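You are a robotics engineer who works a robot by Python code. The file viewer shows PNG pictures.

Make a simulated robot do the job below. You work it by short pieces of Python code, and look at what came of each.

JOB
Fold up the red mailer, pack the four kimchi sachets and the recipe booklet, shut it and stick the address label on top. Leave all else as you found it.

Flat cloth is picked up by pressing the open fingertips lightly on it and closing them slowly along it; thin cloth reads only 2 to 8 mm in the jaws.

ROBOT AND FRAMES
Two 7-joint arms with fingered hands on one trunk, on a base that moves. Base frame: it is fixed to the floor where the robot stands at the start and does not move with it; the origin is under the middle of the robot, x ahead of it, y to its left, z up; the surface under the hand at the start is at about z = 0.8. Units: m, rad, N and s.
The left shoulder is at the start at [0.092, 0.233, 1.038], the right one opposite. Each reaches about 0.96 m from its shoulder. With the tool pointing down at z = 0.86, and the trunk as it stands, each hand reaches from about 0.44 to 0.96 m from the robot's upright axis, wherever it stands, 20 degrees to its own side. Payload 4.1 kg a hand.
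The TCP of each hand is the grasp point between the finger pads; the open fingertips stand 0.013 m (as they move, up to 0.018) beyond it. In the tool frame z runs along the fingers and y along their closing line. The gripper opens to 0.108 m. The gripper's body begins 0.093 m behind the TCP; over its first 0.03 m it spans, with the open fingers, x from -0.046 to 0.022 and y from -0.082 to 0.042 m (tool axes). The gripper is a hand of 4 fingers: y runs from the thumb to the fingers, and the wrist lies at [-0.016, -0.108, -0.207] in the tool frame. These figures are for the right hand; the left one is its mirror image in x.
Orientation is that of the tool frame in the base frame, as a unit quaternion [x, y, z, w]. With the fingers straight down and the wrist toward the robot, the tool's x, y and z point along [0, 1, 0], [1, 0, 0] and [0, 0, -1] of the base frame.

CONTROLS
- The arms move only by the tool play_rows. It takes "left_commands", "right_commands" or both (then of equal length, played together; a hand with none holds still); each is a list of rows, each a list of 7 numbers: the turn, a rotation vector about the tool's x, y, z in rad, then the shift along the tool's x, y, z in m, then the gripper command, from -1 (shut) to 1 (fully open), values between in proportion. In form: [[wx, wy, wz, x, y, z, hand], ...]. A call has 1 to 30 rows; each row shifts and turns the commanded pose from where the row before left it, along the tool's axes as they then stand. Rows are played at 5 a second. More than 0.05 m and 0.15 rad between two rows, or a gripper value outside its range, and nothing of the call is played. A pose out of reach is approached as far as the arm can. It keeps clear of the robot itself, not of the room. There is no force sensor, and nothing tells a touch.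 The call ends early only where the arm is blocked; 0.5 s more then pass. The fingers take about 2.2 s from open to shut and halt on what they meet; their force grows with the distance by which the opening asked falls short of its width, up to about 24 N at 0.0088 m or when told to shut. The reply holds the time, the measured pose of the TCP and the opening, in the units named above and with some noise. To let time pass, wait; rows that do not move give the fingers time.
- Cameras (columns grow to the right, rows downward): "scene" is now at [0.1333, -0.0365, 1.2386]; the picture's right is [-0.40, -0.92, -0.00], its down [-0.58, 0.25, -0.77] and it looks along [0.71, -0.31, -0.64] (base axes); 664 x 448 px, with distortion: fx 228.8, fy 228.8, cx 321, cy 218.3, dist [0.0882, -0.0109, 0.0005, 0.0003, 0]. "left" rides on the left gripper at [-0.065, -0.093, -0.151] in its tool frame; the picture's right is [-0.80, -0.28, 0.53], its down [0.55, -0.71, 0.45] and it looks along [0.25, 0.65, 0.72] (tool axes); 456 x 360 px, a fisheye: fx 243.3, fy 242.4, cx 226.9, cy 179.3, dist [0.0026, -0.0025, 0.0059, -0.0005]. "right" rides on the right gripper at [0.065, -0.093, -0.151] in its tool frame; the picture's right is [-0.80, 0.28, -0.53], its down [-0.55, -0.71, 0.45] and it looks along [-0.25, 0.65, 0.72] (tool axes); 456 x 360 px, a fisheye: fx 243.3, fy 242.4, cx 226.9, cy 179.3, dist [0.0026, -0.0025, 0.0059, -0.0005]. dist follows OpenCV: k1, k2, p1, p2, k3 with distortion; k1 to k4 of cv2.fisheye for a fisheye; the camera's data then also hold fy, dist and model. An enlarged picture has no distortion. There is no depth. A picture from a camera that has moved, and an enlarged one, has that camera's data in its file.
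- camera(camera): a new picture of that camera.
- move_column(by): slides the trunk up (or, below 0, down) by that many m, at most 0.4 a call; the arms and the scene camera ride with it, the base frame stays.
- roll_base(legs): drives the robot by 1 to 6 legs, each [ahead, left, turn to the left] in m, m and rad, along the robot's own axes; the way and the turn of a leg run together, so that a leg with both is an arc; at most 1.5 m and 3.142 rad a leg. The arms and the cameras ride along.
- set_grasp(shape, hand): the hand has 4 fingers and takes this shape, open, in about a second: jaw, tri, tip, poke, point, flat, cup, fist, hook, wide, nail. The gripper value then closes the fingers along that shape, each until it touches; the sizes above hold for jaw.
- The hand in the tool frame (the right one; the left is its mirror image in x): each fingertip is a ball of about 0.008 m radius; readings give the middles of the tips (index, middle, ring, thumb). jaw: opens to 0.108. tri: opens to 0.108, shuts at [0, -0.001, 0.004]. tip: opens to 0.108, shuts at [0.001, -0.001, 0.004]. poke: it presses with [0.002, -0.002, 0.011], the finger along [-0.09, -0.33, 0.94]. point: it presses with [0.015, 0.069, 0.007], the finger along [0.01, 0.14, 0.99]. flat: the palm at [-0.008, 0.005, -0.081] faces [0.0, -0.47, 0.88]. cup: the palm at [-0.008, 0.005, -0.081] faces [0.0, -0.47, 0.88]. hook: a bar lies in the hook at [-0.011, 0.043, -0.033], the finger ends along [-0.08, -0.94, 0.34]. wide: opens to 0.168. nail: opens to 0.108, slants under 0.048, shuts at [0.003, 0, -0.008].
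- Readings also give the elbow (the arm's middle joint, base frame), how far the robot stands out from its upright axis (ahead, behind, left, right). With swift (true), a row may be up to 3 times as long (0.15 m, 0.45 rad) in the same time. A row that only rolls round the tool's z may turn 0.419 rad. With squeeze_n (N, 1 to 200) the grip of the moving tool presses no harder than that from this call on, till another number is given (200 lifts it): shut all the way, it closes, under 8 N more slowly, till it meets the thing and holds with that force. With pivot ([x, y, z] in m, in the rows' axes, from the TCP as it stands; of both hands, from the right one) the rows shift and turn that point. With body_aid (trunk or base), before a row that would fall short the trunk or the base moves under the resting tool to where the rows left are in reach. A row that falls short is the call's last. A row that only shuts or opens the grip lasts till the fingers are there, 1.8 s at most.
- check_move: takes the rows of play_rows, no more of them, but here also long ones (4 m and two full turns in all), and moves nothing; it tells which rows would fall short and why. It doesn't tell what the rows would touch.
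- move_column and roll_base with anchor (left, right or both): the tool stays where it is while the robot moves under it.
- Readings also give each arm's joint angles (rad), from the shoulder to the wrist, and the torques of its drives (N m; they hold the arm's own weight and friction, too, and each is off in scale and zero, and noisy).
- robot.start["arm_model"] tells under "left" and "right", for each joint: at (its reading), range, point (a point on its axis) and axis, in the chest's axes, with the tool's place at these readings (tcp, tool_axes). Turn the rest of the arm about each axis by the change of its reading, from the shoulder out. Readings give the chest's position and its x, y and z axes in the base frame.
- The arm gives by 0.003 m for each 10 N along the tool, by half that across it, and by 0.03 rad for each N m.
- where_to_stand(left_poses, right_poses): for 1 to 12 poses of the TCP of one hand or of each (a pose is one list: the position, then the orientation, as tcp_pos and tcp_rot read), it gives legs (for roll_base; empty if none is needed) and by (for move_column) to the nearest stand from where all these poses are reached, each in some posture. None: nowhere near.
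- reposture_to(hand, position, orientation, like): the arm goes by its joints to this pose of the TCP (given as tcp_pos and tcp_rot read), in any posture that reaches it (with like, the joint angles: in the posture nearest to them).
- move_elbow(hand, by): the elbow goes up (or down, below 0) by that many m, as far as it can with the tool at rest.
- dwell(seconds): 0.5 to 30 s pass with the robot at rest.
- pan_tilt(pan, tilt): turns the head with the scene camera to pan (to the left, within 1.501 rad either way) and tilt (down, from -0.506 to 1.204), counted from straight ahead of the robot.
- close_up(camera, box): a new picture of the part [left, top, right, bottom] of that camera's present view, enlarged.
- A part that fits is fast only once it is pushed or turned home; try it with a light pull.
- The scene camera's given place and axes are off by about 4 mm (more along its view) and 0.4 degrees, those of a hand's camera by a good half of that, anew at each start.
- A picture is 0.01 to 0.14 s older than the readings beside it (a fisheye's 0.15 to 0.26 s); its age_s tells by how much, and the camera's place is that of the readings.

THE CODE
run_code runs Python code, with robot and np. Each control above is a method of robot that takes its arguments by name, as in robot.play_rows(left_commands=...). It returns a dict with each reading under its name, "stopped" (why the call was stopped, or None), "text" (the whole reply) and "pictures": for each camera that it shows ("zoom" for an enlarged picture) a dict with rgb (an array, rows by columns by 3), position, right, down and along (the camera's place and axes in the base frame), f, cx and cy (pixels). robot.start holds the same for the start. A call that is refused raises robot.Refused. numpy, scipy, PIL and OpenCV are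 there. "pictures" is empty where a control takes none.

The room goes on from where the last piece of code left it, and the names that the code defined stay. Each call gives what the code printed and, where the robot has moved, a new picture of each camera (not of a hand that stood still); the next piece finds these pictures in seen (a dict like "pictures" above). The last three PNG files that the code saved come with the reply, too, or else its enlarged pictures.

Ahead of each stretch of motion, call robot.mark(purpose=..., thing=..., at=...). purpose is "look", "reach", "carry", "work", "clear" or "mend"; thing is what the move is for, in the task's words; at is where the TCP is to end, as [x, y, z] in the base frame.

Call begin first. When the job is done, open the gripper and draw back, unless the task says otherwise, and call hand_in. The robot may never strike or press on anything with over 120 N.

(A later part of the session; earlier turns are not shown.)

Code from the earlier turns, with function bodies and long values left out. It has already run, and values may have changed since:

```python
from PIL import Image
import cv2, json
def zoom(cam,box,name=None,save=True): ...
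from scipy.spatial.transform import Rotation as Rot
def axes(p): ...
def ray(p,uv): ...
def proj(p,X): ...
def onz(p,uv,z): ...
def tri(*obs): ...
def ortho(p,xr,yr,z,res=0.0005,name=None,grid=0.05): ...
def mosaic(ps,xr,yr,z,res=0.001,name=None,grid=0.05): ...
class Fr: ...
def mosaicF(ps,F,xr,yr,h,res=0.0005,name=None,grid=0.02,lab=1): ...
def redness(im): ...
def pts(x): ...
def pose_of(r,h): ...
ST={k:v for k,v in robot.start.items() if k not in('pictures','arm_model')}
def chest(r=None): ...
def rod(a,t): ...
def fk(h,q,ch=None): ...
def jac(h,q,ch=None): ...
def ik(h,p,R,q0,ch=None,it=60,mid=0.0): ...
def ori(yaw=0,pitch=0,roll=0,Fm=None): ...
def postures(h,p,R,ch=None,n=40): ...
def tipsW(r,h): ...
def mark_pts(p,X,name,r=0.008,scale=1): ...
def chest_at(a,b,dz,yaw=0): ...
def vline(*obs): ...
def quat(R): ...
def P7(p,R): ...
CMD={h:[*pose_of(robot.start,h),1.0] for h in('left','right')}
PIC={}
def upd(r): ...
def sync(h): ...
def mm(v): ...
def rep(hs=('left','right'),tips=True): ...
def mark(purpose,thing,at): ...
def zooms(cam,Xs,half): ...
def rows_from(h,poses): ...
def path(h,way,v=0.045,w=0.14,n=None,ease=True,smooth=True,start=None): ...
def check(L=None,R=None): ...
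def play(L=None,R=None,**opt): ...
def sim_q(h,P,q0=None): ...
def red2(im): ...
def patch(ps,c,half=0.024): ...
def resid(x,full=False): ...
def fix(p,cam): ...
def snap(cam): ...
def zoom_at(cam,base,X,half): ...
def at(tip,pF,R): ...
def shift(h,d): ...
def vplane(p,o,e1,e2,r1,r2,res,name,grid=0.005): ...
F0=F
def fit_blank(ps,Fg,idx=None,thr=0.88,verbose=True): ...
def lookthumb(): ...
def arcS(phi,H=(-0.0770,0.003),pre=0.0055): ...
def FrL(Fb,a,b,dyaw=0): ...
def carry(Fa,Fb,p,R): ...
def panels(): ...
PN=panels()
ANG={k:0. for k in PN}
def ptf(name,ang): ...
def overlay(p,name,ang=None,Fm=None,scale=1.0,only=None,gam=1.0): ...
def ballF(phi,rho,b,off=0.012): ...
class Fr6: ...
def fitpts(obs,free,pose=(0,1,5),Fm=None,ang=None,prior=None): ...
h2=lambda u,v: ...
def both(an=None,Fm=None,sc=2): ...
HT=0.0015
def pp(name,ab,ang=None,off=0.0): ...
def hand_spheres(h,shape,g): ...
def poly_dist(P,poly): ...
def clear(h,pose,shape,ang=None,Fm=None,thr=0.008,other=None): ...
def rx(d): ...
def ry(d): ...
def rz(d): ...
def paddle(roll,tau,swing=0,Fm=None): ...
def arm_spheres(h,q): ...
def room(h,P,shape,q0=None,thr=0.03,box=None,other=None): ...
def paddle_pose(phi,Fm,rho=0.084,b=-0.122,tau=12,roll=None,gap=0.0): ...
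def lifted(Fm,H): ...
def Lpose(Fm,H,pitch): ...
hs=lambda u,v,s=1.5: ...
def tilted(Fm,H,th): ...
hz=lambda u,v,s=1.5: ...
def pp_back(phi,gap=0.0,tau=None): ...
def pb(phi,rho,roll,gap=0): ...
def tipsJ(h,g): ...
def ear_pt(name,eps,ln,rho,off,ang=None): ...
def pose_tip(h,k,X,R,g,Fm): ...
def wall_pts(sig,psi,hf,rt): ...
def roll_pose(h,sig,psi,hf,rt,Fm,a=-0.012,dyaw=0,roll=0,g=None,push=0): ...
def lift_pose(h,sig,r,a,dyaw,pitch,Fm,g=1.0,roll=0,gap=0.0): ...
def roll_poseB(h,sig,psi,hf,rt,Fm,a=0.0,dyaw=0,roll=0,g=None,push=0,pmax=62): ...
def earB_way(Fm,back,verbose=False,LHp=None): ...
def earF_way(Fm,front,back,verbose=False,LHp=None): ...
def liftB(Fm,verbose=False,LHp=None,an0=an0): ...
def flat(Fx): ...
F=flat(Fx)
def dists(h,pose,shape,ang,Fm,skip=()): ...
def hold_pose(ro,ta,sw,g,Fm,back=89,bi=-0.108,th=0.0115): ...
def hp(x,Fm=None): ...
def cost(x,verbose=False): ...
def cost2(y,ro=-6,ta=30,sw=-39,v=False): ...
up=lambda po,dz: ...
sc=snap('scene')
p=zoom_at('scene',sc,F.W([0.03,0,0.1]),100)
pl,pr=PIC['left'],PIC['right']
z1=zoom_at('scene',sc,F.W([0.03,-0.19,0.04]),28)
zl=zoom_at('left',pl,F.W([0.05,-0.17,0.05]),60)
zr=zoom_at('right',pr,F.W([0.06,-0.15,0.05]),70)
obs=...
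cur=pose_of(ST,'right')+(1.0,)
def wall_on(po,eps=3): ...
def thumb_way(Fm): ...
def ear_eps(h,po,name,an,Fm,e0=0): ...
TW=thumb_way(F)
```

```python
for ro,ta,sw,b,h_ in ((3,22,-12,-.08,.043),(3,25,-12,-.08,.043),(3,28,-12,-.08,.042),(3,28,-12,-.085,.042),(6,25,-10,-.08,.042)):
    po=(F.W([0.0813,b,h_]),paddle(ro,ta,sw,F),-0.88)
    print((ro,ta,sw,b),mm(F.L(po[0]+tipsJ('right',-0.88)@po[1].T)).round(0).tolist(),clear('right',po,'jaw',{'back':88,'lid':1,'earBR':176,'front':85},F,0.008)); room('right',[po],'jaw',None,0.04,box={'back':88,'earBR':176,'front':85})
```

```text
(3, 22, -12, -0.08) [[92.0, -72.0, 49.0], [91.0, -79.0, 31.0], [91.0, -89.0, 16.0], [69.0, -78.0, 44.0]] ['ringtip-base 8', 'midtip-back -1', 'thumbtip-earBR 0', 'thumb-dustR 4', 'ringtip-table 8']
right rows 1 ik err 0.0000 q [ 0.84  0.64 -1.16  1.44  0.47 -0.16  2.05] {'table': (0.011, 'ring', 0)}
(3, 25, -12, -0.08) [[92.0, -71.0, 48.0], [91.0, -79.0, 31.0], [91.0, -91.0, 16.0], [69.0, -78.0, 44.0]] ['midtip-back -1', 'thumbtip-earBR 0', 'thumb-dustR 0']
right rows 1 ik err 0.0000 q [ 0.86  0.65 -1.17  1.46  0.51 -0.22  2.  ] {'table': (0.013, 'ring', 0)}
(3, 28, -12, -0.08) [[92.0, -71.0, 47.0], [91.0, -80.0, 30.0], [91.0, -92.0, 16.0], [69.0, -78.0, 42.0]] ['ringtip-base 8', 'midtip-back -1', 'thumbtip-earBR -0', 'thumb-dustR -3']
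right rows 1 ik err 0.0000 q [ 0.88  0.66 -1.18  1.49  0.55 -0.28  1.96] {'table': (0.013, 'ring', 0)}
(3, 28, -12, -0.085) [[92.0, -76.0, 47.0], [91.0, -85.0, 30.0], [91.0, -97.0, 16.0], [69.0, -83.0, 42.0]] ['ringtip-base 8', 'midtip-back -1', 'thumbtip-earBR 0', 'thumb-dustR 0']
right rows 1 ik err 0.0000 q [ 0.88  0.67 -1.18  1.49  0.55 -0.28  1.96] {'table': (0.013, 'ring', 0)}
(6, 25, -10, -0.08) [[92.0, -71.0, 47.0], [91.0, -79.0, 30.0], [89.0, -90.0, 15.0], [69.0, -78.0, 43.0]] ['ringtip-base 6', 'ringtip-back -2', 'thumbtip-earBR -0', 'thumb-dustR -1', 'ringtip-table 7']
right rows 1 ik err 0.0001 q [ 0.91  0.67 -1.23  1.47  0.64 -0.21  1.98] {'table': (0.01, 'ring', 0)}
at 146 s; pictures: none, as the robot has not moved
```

```python
pm,Rm=pose_of(ST,'right')
w0=(pm+np.array([0,0,0.010])+F.R@[0.008,-0.008,0],CMD['right'][1],1.0)
w1=pose_tip('right',3,np.array([0.012,-0.17,0.036]),paddle(-7,29,-32,F),1.0,F)
w2=pose_tip('right',3,np.array([0.045,-0.228,0.036]),paddle(-9,28,-26,F),1.0,F)
P=path('right',[w0,w1,w2,TW[0],TW[1]],v=0.028)
print(len(P)); check(R=P); room('right',P,'jaw',None,0.03,box={'back':70})
print([clear('right',po,'jaw',{'back':50},F,0.003) for po in P[4:]])
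mark('mend','red mailer: come off the right back ear and get behind it',P[-1][0])
r=play(R=P); rep(('right',))
sc=snap('scene'); p=zoom_at('scene',sc,F.W([0.05,-0.05,0.06]),80)
an={'back':55}
overlay(p,'c',an,F,1.5); both(an,F)
```

```text
11
check: every row is in reach
right fingertips at the last pose, as now bent (base frame): [[0.681, -0.164, 0.856], [0.684, -0.173, 0.84], [0.684, -0.186, 0.827], [0.563, -0.157, 0.823]]
right rows 11 ik err 0.0001 q [ 0.84  0.68 -1.12  1.1   0.19  0.14  2.08] {'table': (0.002, 'drum', 10), 'earFR': (-0.01, 'drum', 0), 'disp': (0.026, 'flange', 8)}
[[], [], [], [], [], [], []]
right tcp [ 180.1 -185.1   39.2] meas-cmd [-0.6  2.4 -2.2] rot err [-0.002 -0.002  0.001] open 0.1032 jaw
   tips tool [[8.7, 61.1, 4.1], [-9.2, 62.4, 4.3], [-26.6, 63.0, 0.0], [-7.1, -61.4, 1.8]] 
   tips F [[238.9, -174.5, 55.2], [243.3, -182.5, 39.8], [246.7, -194.4, 26.8], [121.0, -189.7, 21.8]]
   q [ 0.83  0.69 -1.1   1.16  0.22  0.1   2.04] tau [24.16, 9.42, 9.81, 4.71, -0.31, 0.48, -0.15] elbow [-0.21 -0.56  0.18]
t 149.9
at 150 s; pictures: scene, right, c.png, a.png, b.png
```

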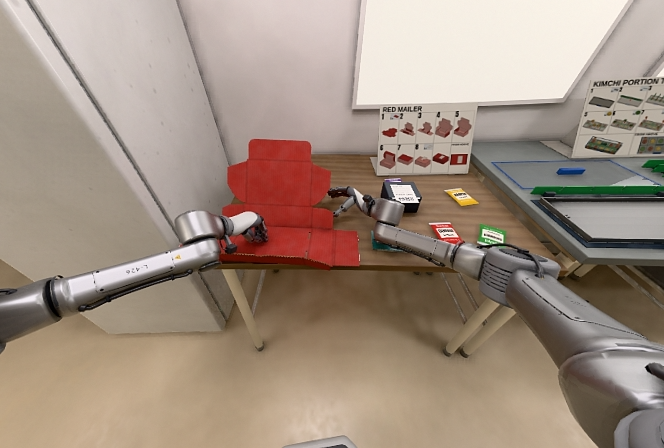

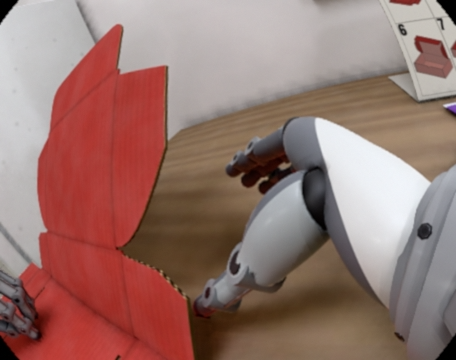

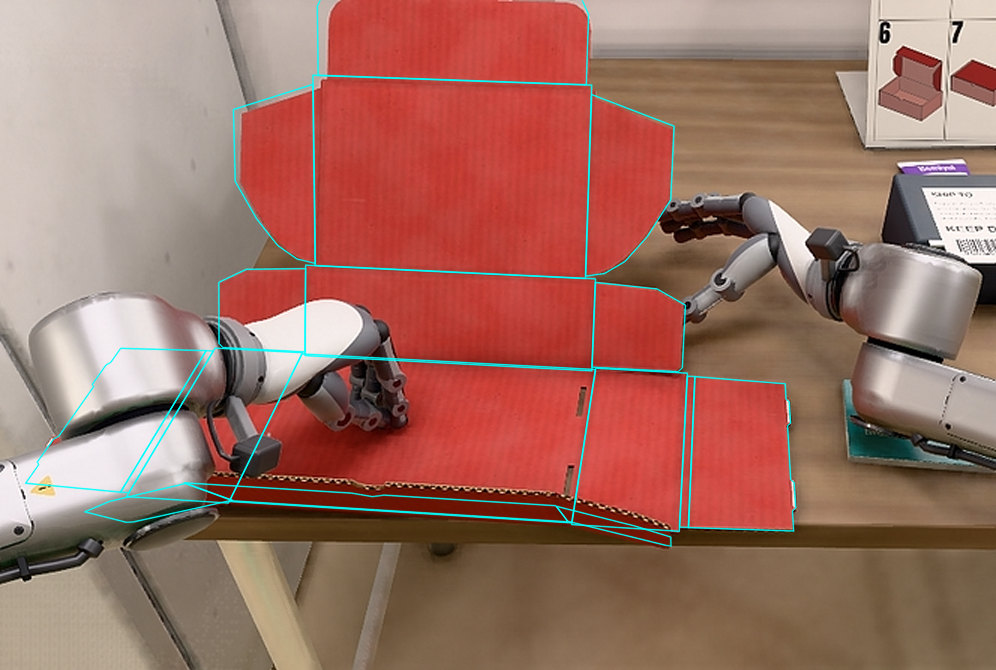

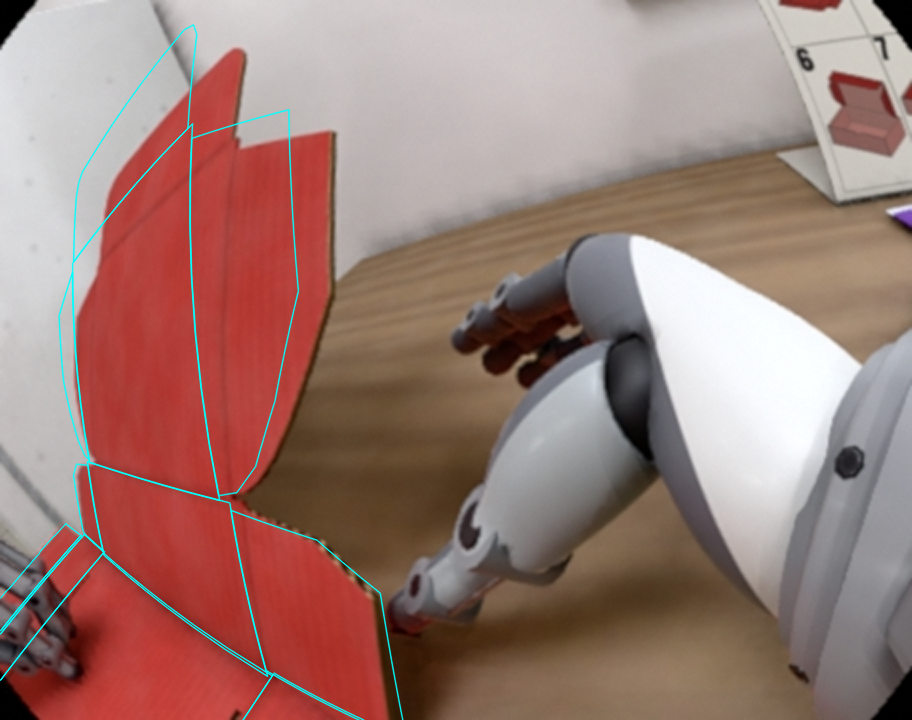

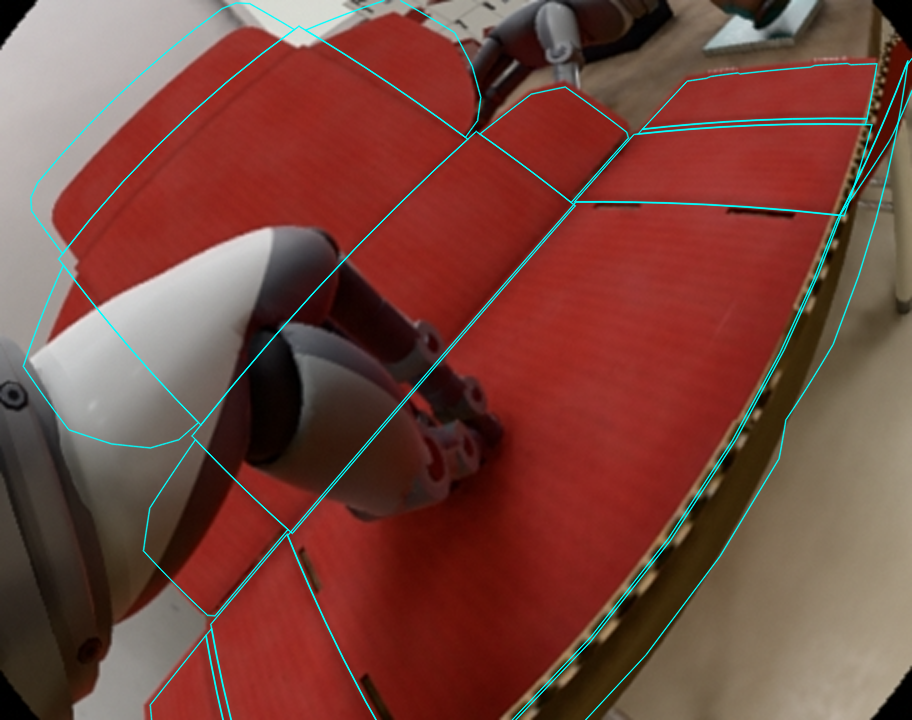

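```python
sync('right')
def drum_h(h,P,q0=None):
    q=np.array(q0 if q0 is not None else ST[h+'_joint angles']); out=[]
    for p_,R,g in P:
        q,e,_=ik(h,p_,R,q); C,r,tag=arm_spheres(h,q); X=F0.L(C); on=(X[:,0]>-0.33); out.append(round(float(((X[:,2]-r)[on]).min()*1000)) if on.any() else 999)
    return out
print(drum_h('right',[tuple(CMD['right'])]))
W=[pose_tip('right',3,np.array(X),paddle(ro,ta,sw,F),g,F) for X,ro,ta,sw,g in (((.092,-.188,.031),-6,29,-20,1),((.060,-.172,.042),-2,28,-18,1),((.044,-.138,.050),2,26,-17,1),((.042,-.106,.050),4,24,-15,0.95),((.046,-.085,.049),4,23,-14,0.8))]
PINCH=(F.W([0.0823,-.081,.045]),paddle(3,23,-12,F),-1.0)
P1=path('right',W,v=0.016)
P2=[]
for t in np.linspace(0,1,11)[1:]:
    g=0.8-1.8*t; X=np.array([.046,-.085,.049])*(1-t)+np.array([.071,-.079,.046])*t
    P2.append(pose_tip('right',3,X,paddle(4-t,23,-14+2*t,F),max(g,-0.88),F)[:2]+(g,))
print(len(P1),drum_h('right',P1+P2)); check(R=P1+P2); room('right',P1+P2,'jaw',None,0.03,box={'back':70,'front':70})
print(mm(F.L(P2[-1][0])))
for po in W: print(clear('right',po,'jaw',{'back':49,'lid':2,'earBR':175},F,0.004))
```

```text
[2]
11 [7, 16, 22, 28, 32, 35, 36, 35, 33, 30, 29, 28, 28, 27, 27, 26, 26, 25, 25, 24, 24]
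check: every row is in reach
right fingertips at the last pose, as now bent (base frame): [[0.608, -0.041, 0.847], [0.607, -0.048, 0.83], [0.606, -0.058, 0.816], [0.485, -0.039, 0.846]]
right rows 21 ik err 0.0001 q [ 0.87  0.67 -1.22  1.44  0.32 -0.14  2.23] {'table': (0.007, 'drum', 0)}
[ 83.4 -80.6  45.4]
[]
[]
['index-dustR 0']
['index-dustR -10']
['index-lid -3', 'index-dustR -12']
at 150 s; pictures: scene
```

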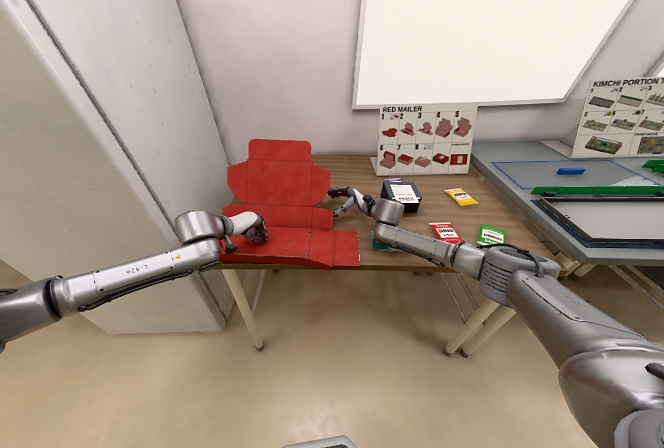

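```python
W=[pose_tip('right',3,np.array(X),paddle(ro,ta,sw,F),g,F) for X,ro,ta,sw,g in (((.094,-.187,.034),-6,29,-20,1),((.064,-.171,.047),-1,28,-18,1),((.049,-.138,.056),4,26,-17,1),((.046,-.106,.055),5,24,-15,0.95),((.048,-.085,.051),4,23,-14,0.8))]
P1=path('right',W,v=0.016)
mark('work','red mailer: fold the right back ear in',P1[-1][0])
r=play(R=P1); rep(('right',))
sc=snap('scene'); p=zoom_at('scene',sc,F.W([0.05,-0.05,0.06]),80)
an={'back':60,'earBR':143,'front':68}
overlay(p,'c',an,F,1.5); both(an,F)
```

```text
right tcp [104.7 -84.8  49.9] meas-cmd [ 0.7 -4.2 -1.8] rot err [0.003 0.006 0.003] open 0.0977 jaw
   tips tool [[8.4, 52.1, 6.5], [-9.9, 56.0, 4.9], [-27.4, 52.6, 0.1], [-5.7, -50.0, 4.3]] 
   tips F [[156.2, -72.0, 49.5], [158.9, -80.2, 32.9], [154.8, -91.6, 18.9], [54.2, -86.6, 48.5]]
   q [ 0.89  0.66 -1.22  1.4   0.3  -0.14  2.28] tau [25.97, 3.55, 10.99, 7.19, -1.04, 1.12, -0.34] elbow [-0.19 -0.55  0.18]
t 152.6
at 153 s; pictures: scene, right, c.png, a.png, b.png
```

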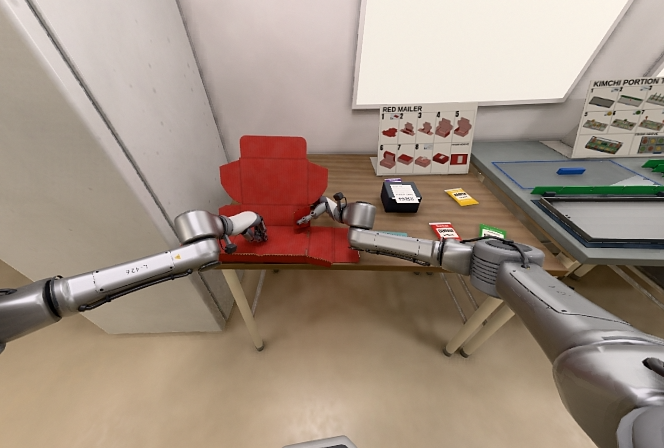

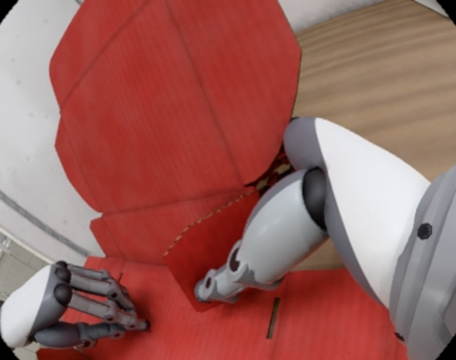

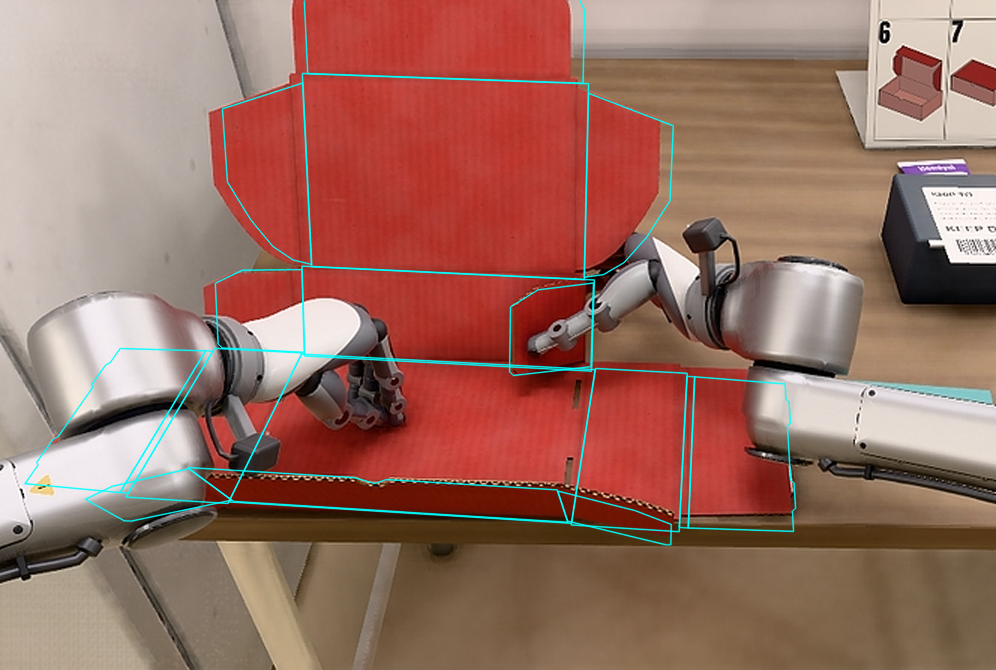

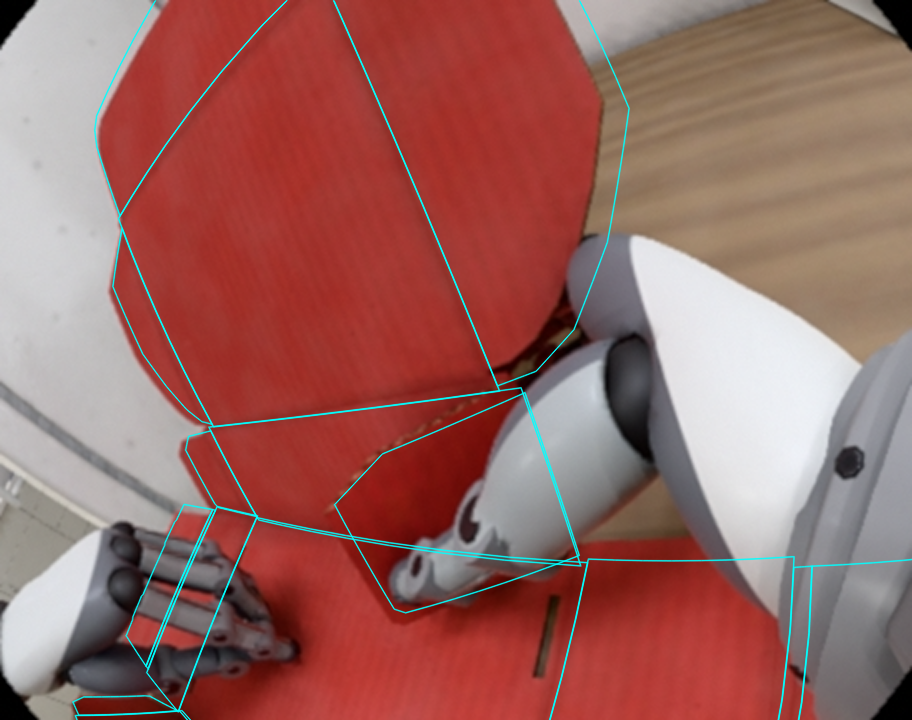

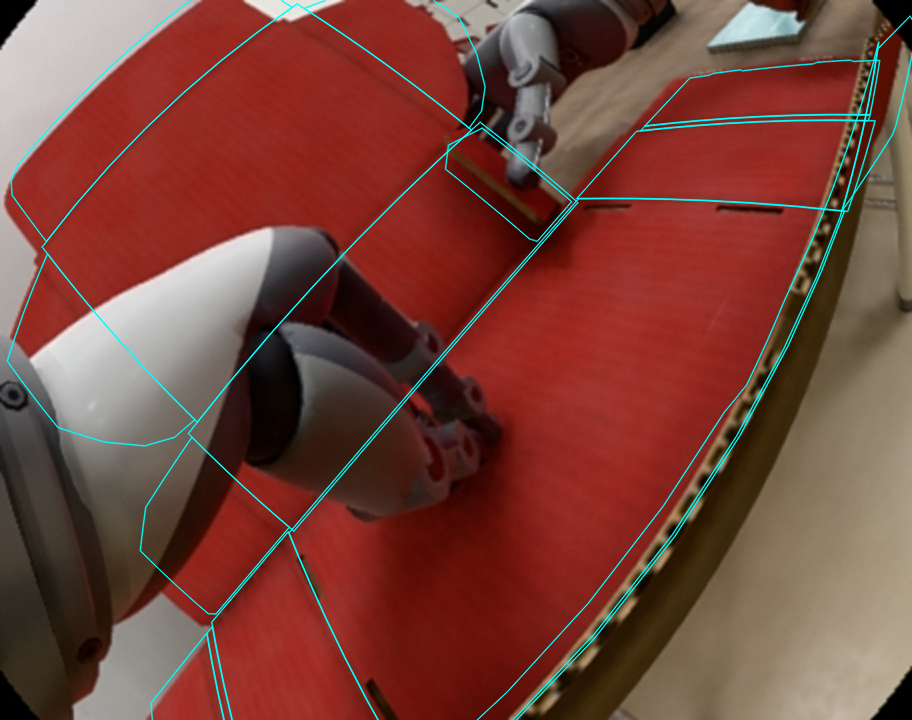

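```python
pl,pr=PIC['left'],PIC['right']
obs=[(p,hs(793,513),'innerR',(-.0762,-.2895)),(p,hs(577,394),'base',(.043,-.122)),(p,hs(568,456),'base',(-.0265,-.122)),(p,hs(209,113),'dustL',(.289,.186)),(p,hs(659,120),'dustR',(.289,-.186)),
(pr,h2(547,635),'base',(.043,-.122)),(pr,h2(601,100),'dustR',(.229,-.186)),(pr,h2(492,372),'lid',(.16,-.117)),
(pl,h2(607,207),'base',(.043,-.122)),(pl,h2(750,210),'base',(-.043,-.122)),(pl,h2(674,79),'innerR',(.0762,-.2895)),(pl,h2(305,565),'base',(.043,.122))]
Fx,an=fitpts(obs,['back','lid'],pose=(0,1,5),Fm=F,ang={'back':60})
F=flat(Fx); print('F in F0',mm(F0.L(F.o)),np.degrees(F.yaw-F0.yaw))
cur=pose_of(ST,'right')+(0.8,)
print(mm(F.L(cur[0])),{k:(round(v[0]*1000),v[1]) for k,v in dists('right',cur,'jaw',{**an,'earBR':143},F).items() if v[0]<0.01})
for b in (-.081,-.086,-.09):
  for h_ in (.045,.041):
    po=(F.W([0.0823,b,h_]),paddle(3,22,-12,F),-0.88)
    C,r_,tag=hand_spheres('right','jaw',-0.88); X=F.L(po[0]+C@po[1].T); Rk,t=ptf('dustR',{**ANG,'back':88,'lid':1}); Y=(X-t)@Rk; d=np.hypot(poly_dist(Y[:,:2],PN['dustR'][3]),Y[:,2]-0.0015)-r_-0.0015
    print(b,h_,{k:round(min(d[i] for i in range(len(d)) if tag[i]==k)*1000) for k in('palm','index','thumb')})
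```

```text
shift [3.6 2.3 0. ] rot [0.  0.  1.9] {'back': np.float64(57.8), 'lid': np.float64(9.0)} res [2.3 1.2 2.4 2.1 3.2 0.4 1.3 0.3 1.4 2.7 3.1 4.1]
F in F0 [-215.4   94.2    0. ] -0.836548098579052
[ 98.1 -90.5  49.9] {'dustR': (-4, 'palm')}
-0.081 0.045 {'palm': 10, 'index': 30, 'thumb': 3}
-0.081 0.041 {'palm': 12, 'index': 32, 'thumb': 6}
-0.086 0.045 {'palm': 13, 'index': 31, 'thumb': 6}
-0.086 0.041 {'palm': 16, 'index': 32, 'thumb': 9}
-0.09 0.045 {'palm': 16, 'index': 29, 'thumb': 8}
-0.09 0.041 {'palm': 19, 'index': 32, 'thumb': 11}
at 153 s; pictures: none, as the robot has not moved
```

```python
t0=F.L(CMD['right'][0]+CMD['right'][1]@tipsJ('right',0.8)[3]); print(mm(t0))
P2=[]
for t in np.linspace(0,1,11)[1:]:
    g=0.8-1.8*t; X=np.array([t0[0]*(1-t)+.0715*t,np.interp(t,[0,0.2,0.5,1],[t0[1],-0.094,-0.090,-0.082]),t0[2]*(1-t)+.0455*t])
    P2.append(pose_tip('right',3,X,paddle(4-t,23-t,-14+2*t,F),max(g,-0.88),F)[:2]+(g,))
P2+=[P2[-1]]*2
P3=[(P2[-1][0]+np.array([0,0,-z]),P2[-1][1],-1.0) for z in (0.003,0.006)]
print(drum_h('right',P2+P3))
mark('work','red mailer: crease the ear and hold the back wall upright',P3[-1][0])
r=play(R=P2); rep(('right',))
r=play(R=P3); rep(('right',))
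sc=snap('scene'); p=zoom_at('scene',sc,F.W([0.03,0,0.1]),100)
an={'back':88,'lid':1,'earBR':176,'front':68}
overlay(p,'c',an,F,1.5); both(an,F)
```

```text
[ 41.4 -88.8  51. ]
[28, 27, 26, 25, 24, 23, 22, 21, 20, 19, 19, 19, 16, 13]
right tcp [ 82.9 -85.9  45.5] meas-cmd [-1.  -2.3  0.6] rot err [0.004 0.006 0.001] open 0.0493 jaw
   tips tool [[10.1, 32.1, 3.3], [-10.0, 33.8, 3.3], [-27.5, 30.6, -0.3], [-1.7, -29.1, 3.3]] 
   tips F [[114.7, -75.5, 50.4], [115.3, -82.7, 31.6], [111.7, -92.8, 16.9], [53.5, -86.7, 45.7]]
   q [ 0.91  0.67 -1.26  1.39  0.34 -0.05  2.25] tau [25.62, 6.81, 10.71, 4.97, -0.55, 0.84, -0.2] elbow [-0.22 -0.55  0.19]
t 155.7
right tcp [ 84.  -85.   39.8] meas-cmd [ 0.2 -1.4  0.9] rot err [ 0.003  0.003 -0.003] open 0.0307 jaw
   tips tool [[9.6, 20.2, 2.6], [-9.8, 21.3, 3.0], [-27.6, 19.8, 0.7], [-0.1, -14.4, 1.8]] 
   tips F [[104.1, -76.7, 45.8], [104.2, -83.4, 27.5], [102.1, -92.3, 12.0], [69.5, -85.0, 40.5]]
   q [ 0.9   0.66 -1.26  1.38  0.34 -0.04  2.24] tau [23.37, 7.29, 10.06, 4.94, -0.59, 0.64, -0.19] elbow [-0.22 -0.54  0.19]
t 156.8
at 158 s; pictures: scene, right, c.png, a.png, b.png
```

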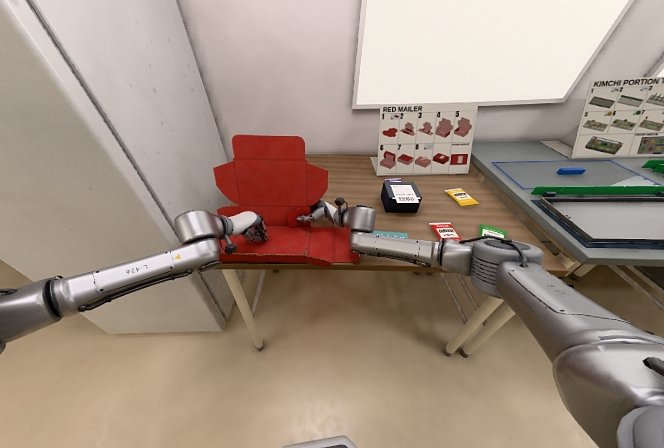

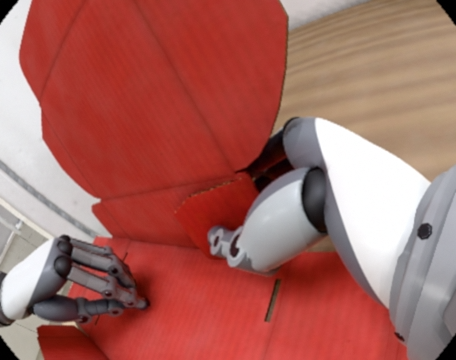

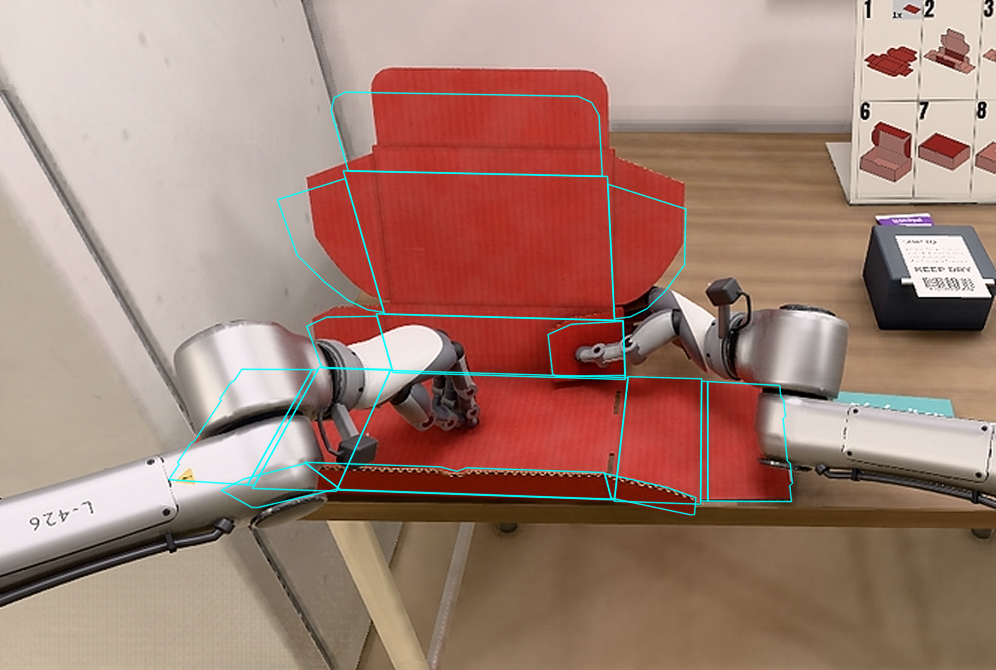

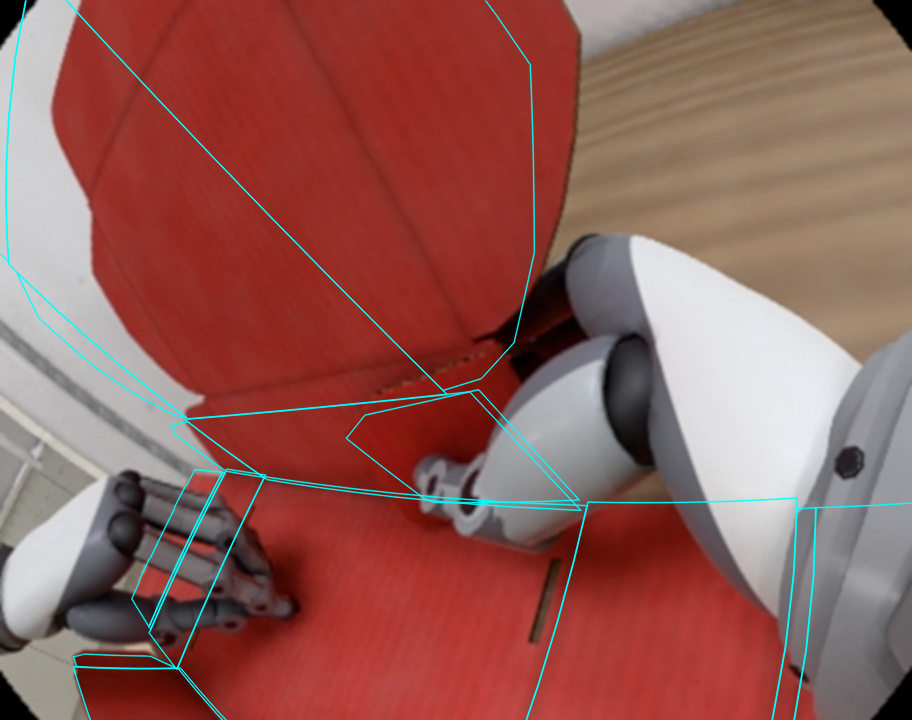

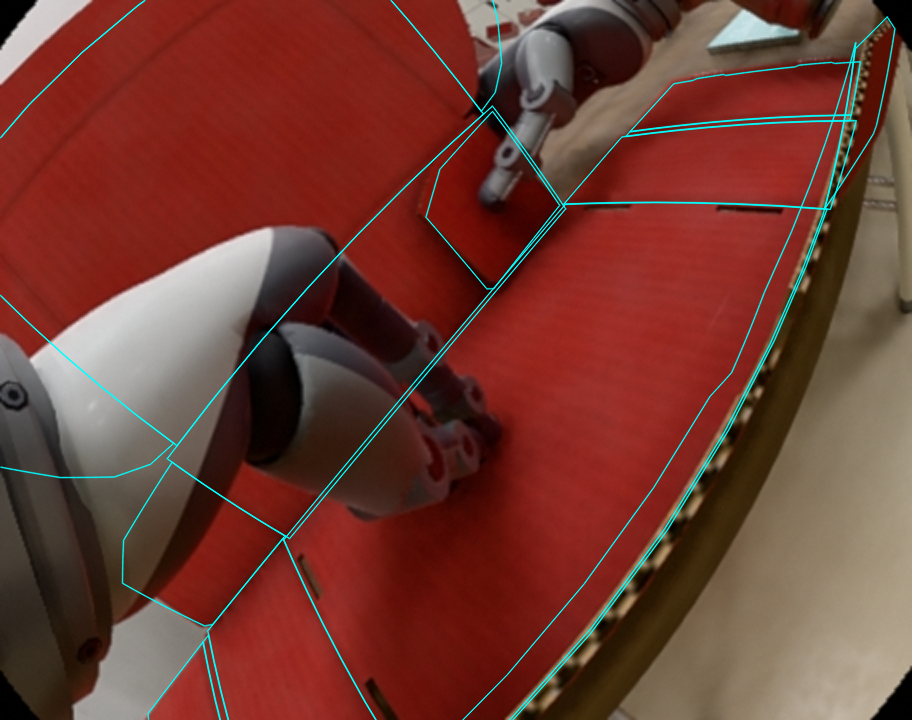

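```python
po=(P2[-1][0]+np.array([0,0,0.001]),P2[-1][1],-1.0)
r=play(R=[po,po,po,po],squeeze_n=200); rep(('right',))
if ST['right_opening']>0.012:
    r=play(R=[po]); rep(('right',))
P3=[(po[0]+np.array([0,0,-z]),po[1],-1.0) for z in (0.0035,0.007)]
r=play(R=P3); rep(('right',))
sc=snap('scene'); p=zoom_at('scene',sc,F.W([0.03,0,0.1]),100)
an={'back':88,'lid':1,'earBR':176,'front':68}
overlay(p,'c',an,F,1.5); both(an,F)
```

```text
right tcp [ 82.8 -85.5  46.4] meas-cmd [-1.1 -1.9  0.5] rot err [0.003 0.003 0.002] open 0.0121 jaw
   tips tool [[8.8, 12.6, 4.4], [-8.3, 11.3, 2.8], [-26.6, 9.8, 0.2], [0.2, -7.4, 0.2]] 
   tips F [[95.1, -76.7, 51.7], [93.1, -84.7, 36.5], [91.0, -94.1, 20.7], [75.5, -86.0, 47.3]]
   q [ 0.91  0.68 -1.26  1.4   0.34 -0.06  2.25] tau [27.2, 8.54, 13.51, 5.49, -0.66, 1.38, -0.03] elbow [-0.22 -0.54  0.19]
t 159.9
right tcp [ 83.7 -85.7  46.5] meas-cmd [-0.1 -2.1  0.6] rot err [ 0.003  0.001 -0.001] open 0.0098 jaw
   tips tool [[8.8, 12.6, 4.4], [-8.3, 11.3, 2.8], [-27.8, 8.5, 0.2], [0.6, -7.9, 2.6]] 
   tips F [[96.0, -76.9, 51.8], [94.1, -85.0, 36.7], [90.7, -94.9, 19.8], [75.6, -84.0, 46.9]]
   q [ 0.91  0.68 -1.26  1.4   0.34 -0.06  2.25] tau [30.3, 8.07, 14.57, 6.69, -0.61, 1.98, 0.17] elbow [-0.21 -0.55  0.19]
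t 161.3
right tcp [ 83.6 -88.1  44.7] meas-cmd [-0.2 -4.5  5.8] rot err [ 0.004  0.006 -0.004] open 0.0098 jaw
   tips tool [[9.7, 12.6, 4.5], [-8.6, 11.5, 2.2], [-27.6, 7.7, -0.4], [0.8, -8.4, 0.6]] 
   tips F [[95.9, -78.9, 50.9], [94.3, -87.9, 34.8], [89.9, -97.7, 18.5], [75.3, -88.2, 46.0]]
   q [ 0.9   0.67 -1.26  1.39  0.34 -0.04  2.24] tau [20.56, 6.2, 7.22, 4.21, -0.51, 0.03, -0.4] elbow [-0.22 -0.55  0.19]
t 162.2
at 162 s; pictures: scene, right, c.png, a.png, b.png
```

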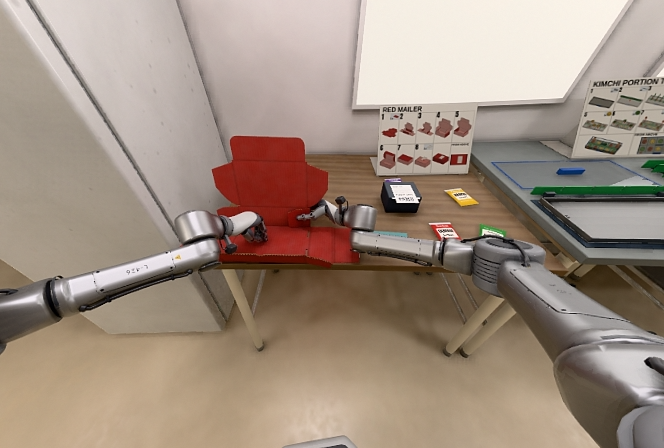

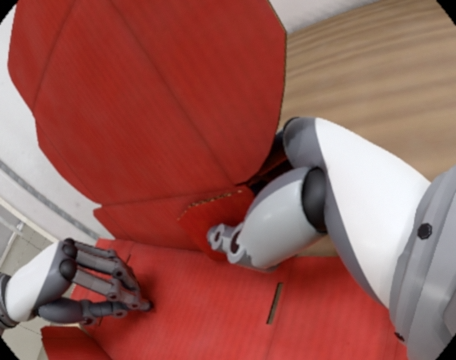

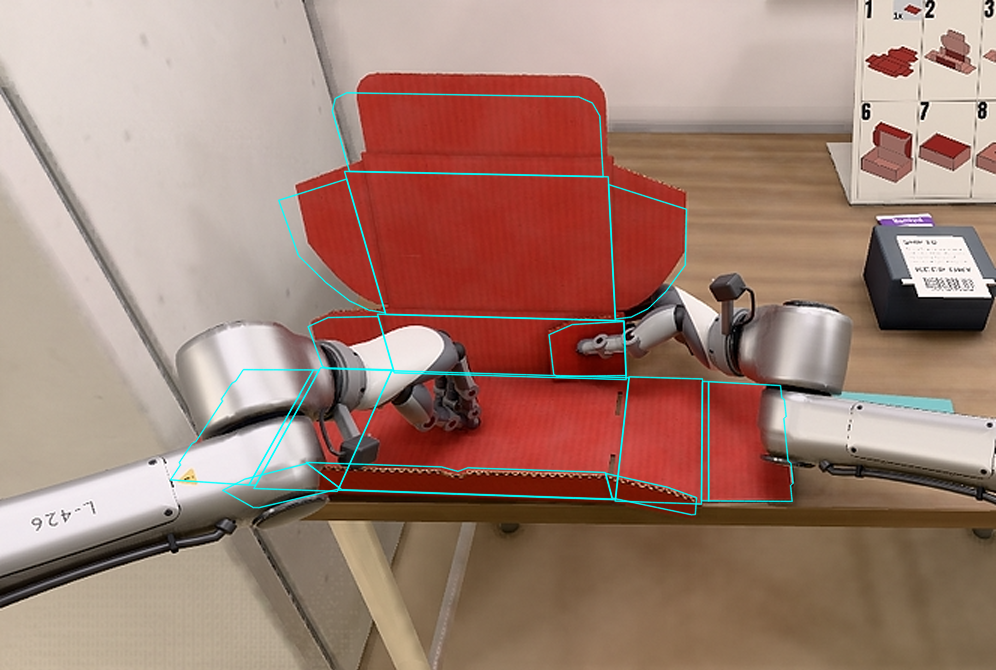

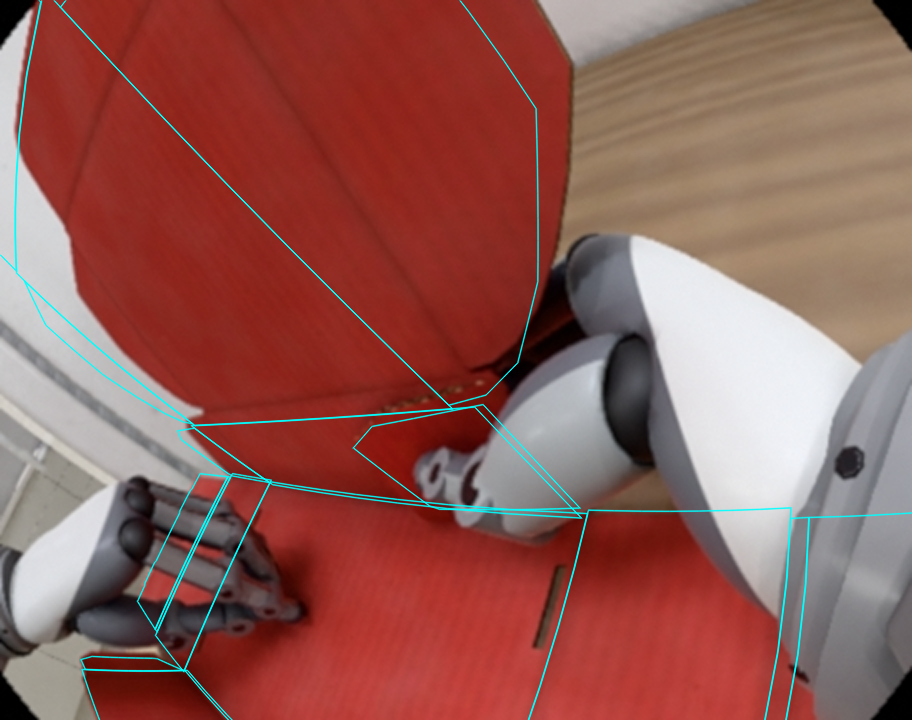

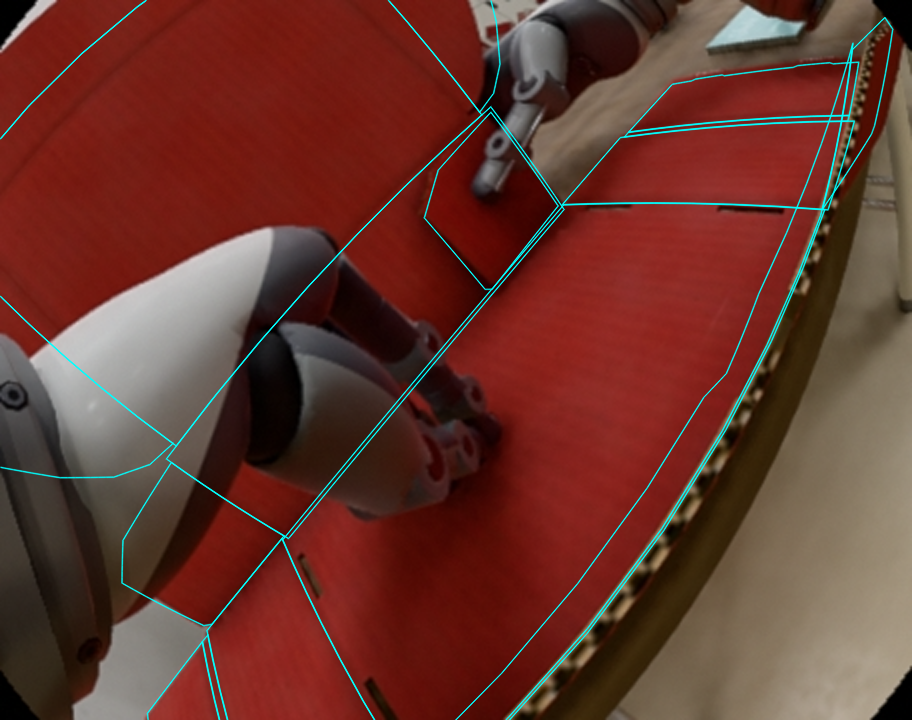

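```python
pl,pr=PIC['left'],PIC['right']
obs=[(p,hs(296,185),'dustL',(.289,.186)),(p,hs(686,191),'dustR',(.289,-.186)),(p,hs(363,153),'lid',(.3195,.117)),(p,hs(612,156),'lid',(.3195,-.117)),(pr,h2(573,66),'dustR',(.229,-.186)),(pr,h2(470,370),'lid',(.16,-.117)),(pr,h2(201,410),'lid',(.16,.117))]
_,an=fitpts(obs,['back','lid'],pose=(),Fm=F,ang={'back':78})
dphi=89-an['back']
Hh=F.W([0.0813,0,HT]); Rr=F.R@ry(-dphi)@F.R.T; Rr2=F.R@ry(-dphi*0.5)@F.R.T
pm=pose_of(ST,'right')[0]; dp=Rr@(pm-Hh)+Hh-pm; print(dphi,mm(dp@F.R))
po=(CMD['right'][0]+dp+np.array([0,0,-0.003]),Rr2@CMD['right'][1],-1.0)
Pr=path('right',[po],n=3,ease=False); print(drum_h('right',[(x[0]+[0,0,0.007],x[1],x[2]) for x in Pr]))
print(mm(F.L(po[0]+tipsJ('right',-0.8)@po[1].T)))
```

```text
shift [0. 0. 0.] rot [0. 0. 0.] {'back': np.float64(78.6), 'lid': np.float64(-1.0)} res [1.9 0.8 0.9 1.4 0.7 2.2 2.8]
10.393731832966438 [-7.8 -0.  -0.3]
[17, 13, 9]
[[ 88.5 -75.1  42.3]
 [ 89.2 -82.2  24.7]
 [ 90.2 -92.6   9.5]
 [ 61.6 -82.4  34.8]]
at 162 s; pictures: none, as the robot has not moved
```

```python
ANG.update(back=89,lid=0,earBR=168,front=68,earFL=-16)
def padL(ro,ta,sw,Fm=None):
    Fm=Fm or F; return Fm.R@np.diag([1,-1,1.])@Fm.R.T@paddle(ro,ta,sw,Fm)@np.diag([-1,1,1.])
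Rr2=F.R@ry(-2)@F.R.T
poR=(CMD['right'][0]+F.R@[-0.0085,0,-0.003],Rr2@CMD['right'][1],-1.0)
RO=((poR[0]+[0,0,0.008],poR[1],-0.8),'jaw')
gB=0.1
LB=[]
for eps,ln,off in((0,.105,.024),(0,.058,.022),(22,.056,.011),(55,.054,.011),(85,.052,.011),(115,.052,.011),(140,.055,.011),(160,.058,.011)):
    X=ear_pt('earBL',eps,ln,0.036,off); po=pose_tip('left',1,X,padL(2,24,-36),gB,F); LB.append(po)
    print('B',eps,mm(X),ear_eps('left',po,'earBL',{},F,max(0,eps-25)),clear('left',po,'jaw',{'earBL':eps},F,0.005,other=RO))
T0=[(F.W([0.0,0.06,0.045]),ori(-35,20,0,F),-0.8),(F.W([0.015,0.17,0.06]),Rot.from_matrix(np.array([ori(-35,20,0,F),LB[0][1]])).mean(weights=[0.4,0.6]).as_matrix(),-0.3),(F.W([0.035,0.235,0.052]),LB[0][1],gB)]
PT=path('left',T0+LB[:2],v=0.035); PA=path('left',LB[2:],v=0.016,start=PT[-1])
print(len(PT),len(PA)); print([clear('left',po,'jaw',{},F,0.004) for po in PT])
q=room('left',PT+PA,'jaw',None,0.04,box={}); print(drum_h('left',PT+PA)); check(L=PT+PA)
```

```text
B 0 [105.9 230.5  37.1] 0.0 []
B 0 [103.9 183.5  37.1] 0.0 []
B 22 [ 71.2 181.5  37.7] 24.0 ['indextip-earBL -2']
B 55 [ 44.  165.5  38.2] 63.0 ['indextip-earBL -5']
B 85 [ 31.1 141.   38.4] 93.0 ['indextip-earBL -6']
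B 115 [ 30.2 113.5  38.4] 123.0 ['indextip-earBL -6']
B 140 [38.2 90.4 38.3] 145.0 ['flange-earFL -4', 'indextip-earBL -3']
B 160 [51.8 74.8 38. ] 162.0 ['flange-earFL -4', 'indextip-earBL -1']
15 12
[[], [], [], [], [], [], [], [], [], [], [], [], [], [], []]
left rows 27 ik err 0.0001 q [ 1.28  1.02 -1.87  1.72  1.98  0.48  0.81] {'table': (0.02, 'ring', 14), 'fridge': (0.022, 'palm', 11), 'earFL': (0.008, 'wrist', 26)}
[999, 999, 999, 999, 999, 999, 999, 999, 999, 999, 999, 999, 48, 48, 48, 48, 48, 999, 999, 999, 999, 999, 999, 999, 999, 999, 999]
check: every row is in reach
left fingertips at the last pose, as now bent (base frame): [[0.517, 0.109, 0.855], [0.506, 0.122, 0.836], [0.514, 0.13, 0.822], [0.512, 0.117, 0.849]]
at 162 s; pictures: scene
```

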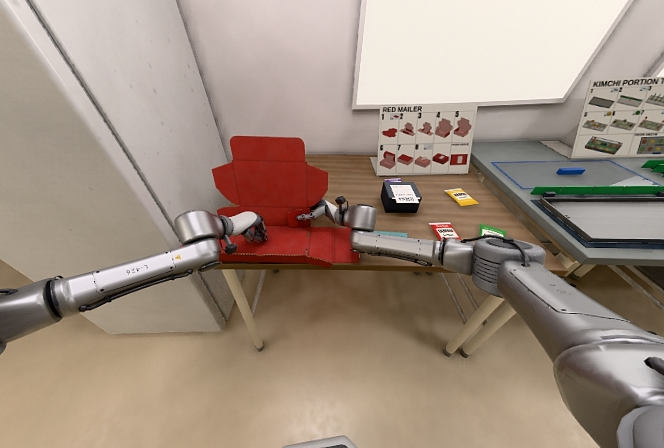

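```python
LB=[]
for eps,ln,off,ta,sw in((0,.103,.024,29,-42),(0,.058,.022,27,-38),(22,.056,.011,26,-34),(55,.054,.012,25,-28),(85,.052,.013,25,-24),(115,.052,.013,25,-22),(140,.055,.012,25,-22),(160,.058,.011,25,-22)):
    X=ear_pt('earBL',eps,ln,0.037,off); po=pose_tip('left',1,X,padL(2,ta,sw),gB,F); LB.append(po)
    print('B',eps,ear_eps('left',po,'earBL',{},F,max(0,eps-25)),clear('left',po,'jaw',{'earBL':eps},F,0.005,other=RO))
T0=[(F.W([0.0,0.06,0.045]),ori(-35,20,0,F),-0.8),(F.W([0.012,0.165,0.06]),Rot.from_matrix(np.array([ori(-35,20,0,F),LB[0][1]])).mean(weights=[0.4,0.6]).as_matrix(),-0.3),(F.W([0.03,0.232,0.054]),LB[0][1],gB)]
PT=path('left',T0+LB[:2],v=0.035); PA=path('left',LB[2:],v=0.016,start=PT[-1])
q=room('left',PT+PA,'jaw',None,0.04,box={})
mark('work','red mailer: hold the back wall upright',poR[0])
r=play(R=path('right',[poR],n=3,ease=False)); rep(('right',))
mark('reach','red mailer: left back ear',PT[-1][0])
r=play(L=PT,squeeze_n=200); rep()
sc=snap('scene'); p=zoom_at('scene',sc,F.W([0.03,0.05,0.1]),100)
overlay(p,'c',None,F,1.5); both(None,F)
```

```text
B 0 0.0 []
B 0 0.0 []
B 22 24.0 ['indextip-earBL -2']
B 55 60.0 ['indextip-earBL -4']
B 85 90.0 ['indextip-earBL -5']
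B 115 120.0 ['indextip-earBL -4']
B 140 142.0 ['indextip-earBL -3']
B 160 168.0 ['mid-earBL -4']
left rows 26 ik err 0.0001 q [ 1.25  1.01 -1.91  1.52  1.07  0.46  1.68] {'table': (0.022, 'ring', 25), 'fridge': (0.029, 'palm', 10), 'earFL': (0.015, 'drum', 25)}
right tcp [ 78.2 -87.4  46.3] meas-cmd [ 2.9 -3.8 10.4] rot err [ 0.002  0.006 -0.005] open 0.0098 jaw
   tips tool [[8.7, 12.0, 4.3], [-9.4, 11.1, 3.4], [-26.9, 9.3, -0.4], [1.0, -6.8, 0.8]] 
   tips F [[89.7, -78.9, 52.1], [88.7, -86.5, 35.6], [87.1, -96.6, 20.9], [71.4, -87.1, 47.4]]
   q [ 0.86  0.66 -1.2   1.41  0.29 -0.07  2.21] tau [14.73, 4.94, 3.79, 4.53, -0.48, -0.26, -0.5] elbow [-0.23 -0.55  0.17]
t 163.3
left tcp [ 66.3 172.9  44.7] meas-cmd [-0.9  1.5  0.1] rot err [-0.002 -0.     0.003] open 0.0569 jaw
   tips tool [[-8.9, 36.9, 3.4], [9.8, 37.9, 4.2], [28.0, 37.6, -0.5], [4.0, -37.4, 2.4]] 
   tips F [[102.7, 176.7, 55.3], [103.3, 184.8, 38.5], [101.0, 196.9, 24.3], [31.4, 161.8, 35.8]]
   q [ 1.1   1.04 -1.69  1.39  1.26  0.4   1.43] tau [21.24, 9.63, 8.51, 0.48, -0.49, 0.93, -0.16] elbow [-0.39  0.35  0.3 ]
right tcp [ 78.4 -87.2  45.9] meas-cmd [ 3.  -3.6 10. ] rot err [-0.     0.005 -0.004] open 0.0098 jaw
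   tips tool [[8.9, 13.2, 4.0], [-9.2, 11.2, 1.7], [-27.6, 9.5, -0.5], [1.0, -6.8, 0.8]] 
   tips F [[91.1, -78.7, 51.9], [89.2, -87.8, 36.0], [87.4, -96.8, 19.8], [71.6, -86.8, 47.0]]
   q [ 0.86  0.67 -1.2   1.42  0.29 -0.08  2.21] tau [15.65, 5.43, 3.67, 4.95, -0.48, -0.36, -0.55] elbow [-0.23 -0.55  0.17]
t 166.6
at 167 s; pictures: scene, right, left, c.png, a.png, b.png
```

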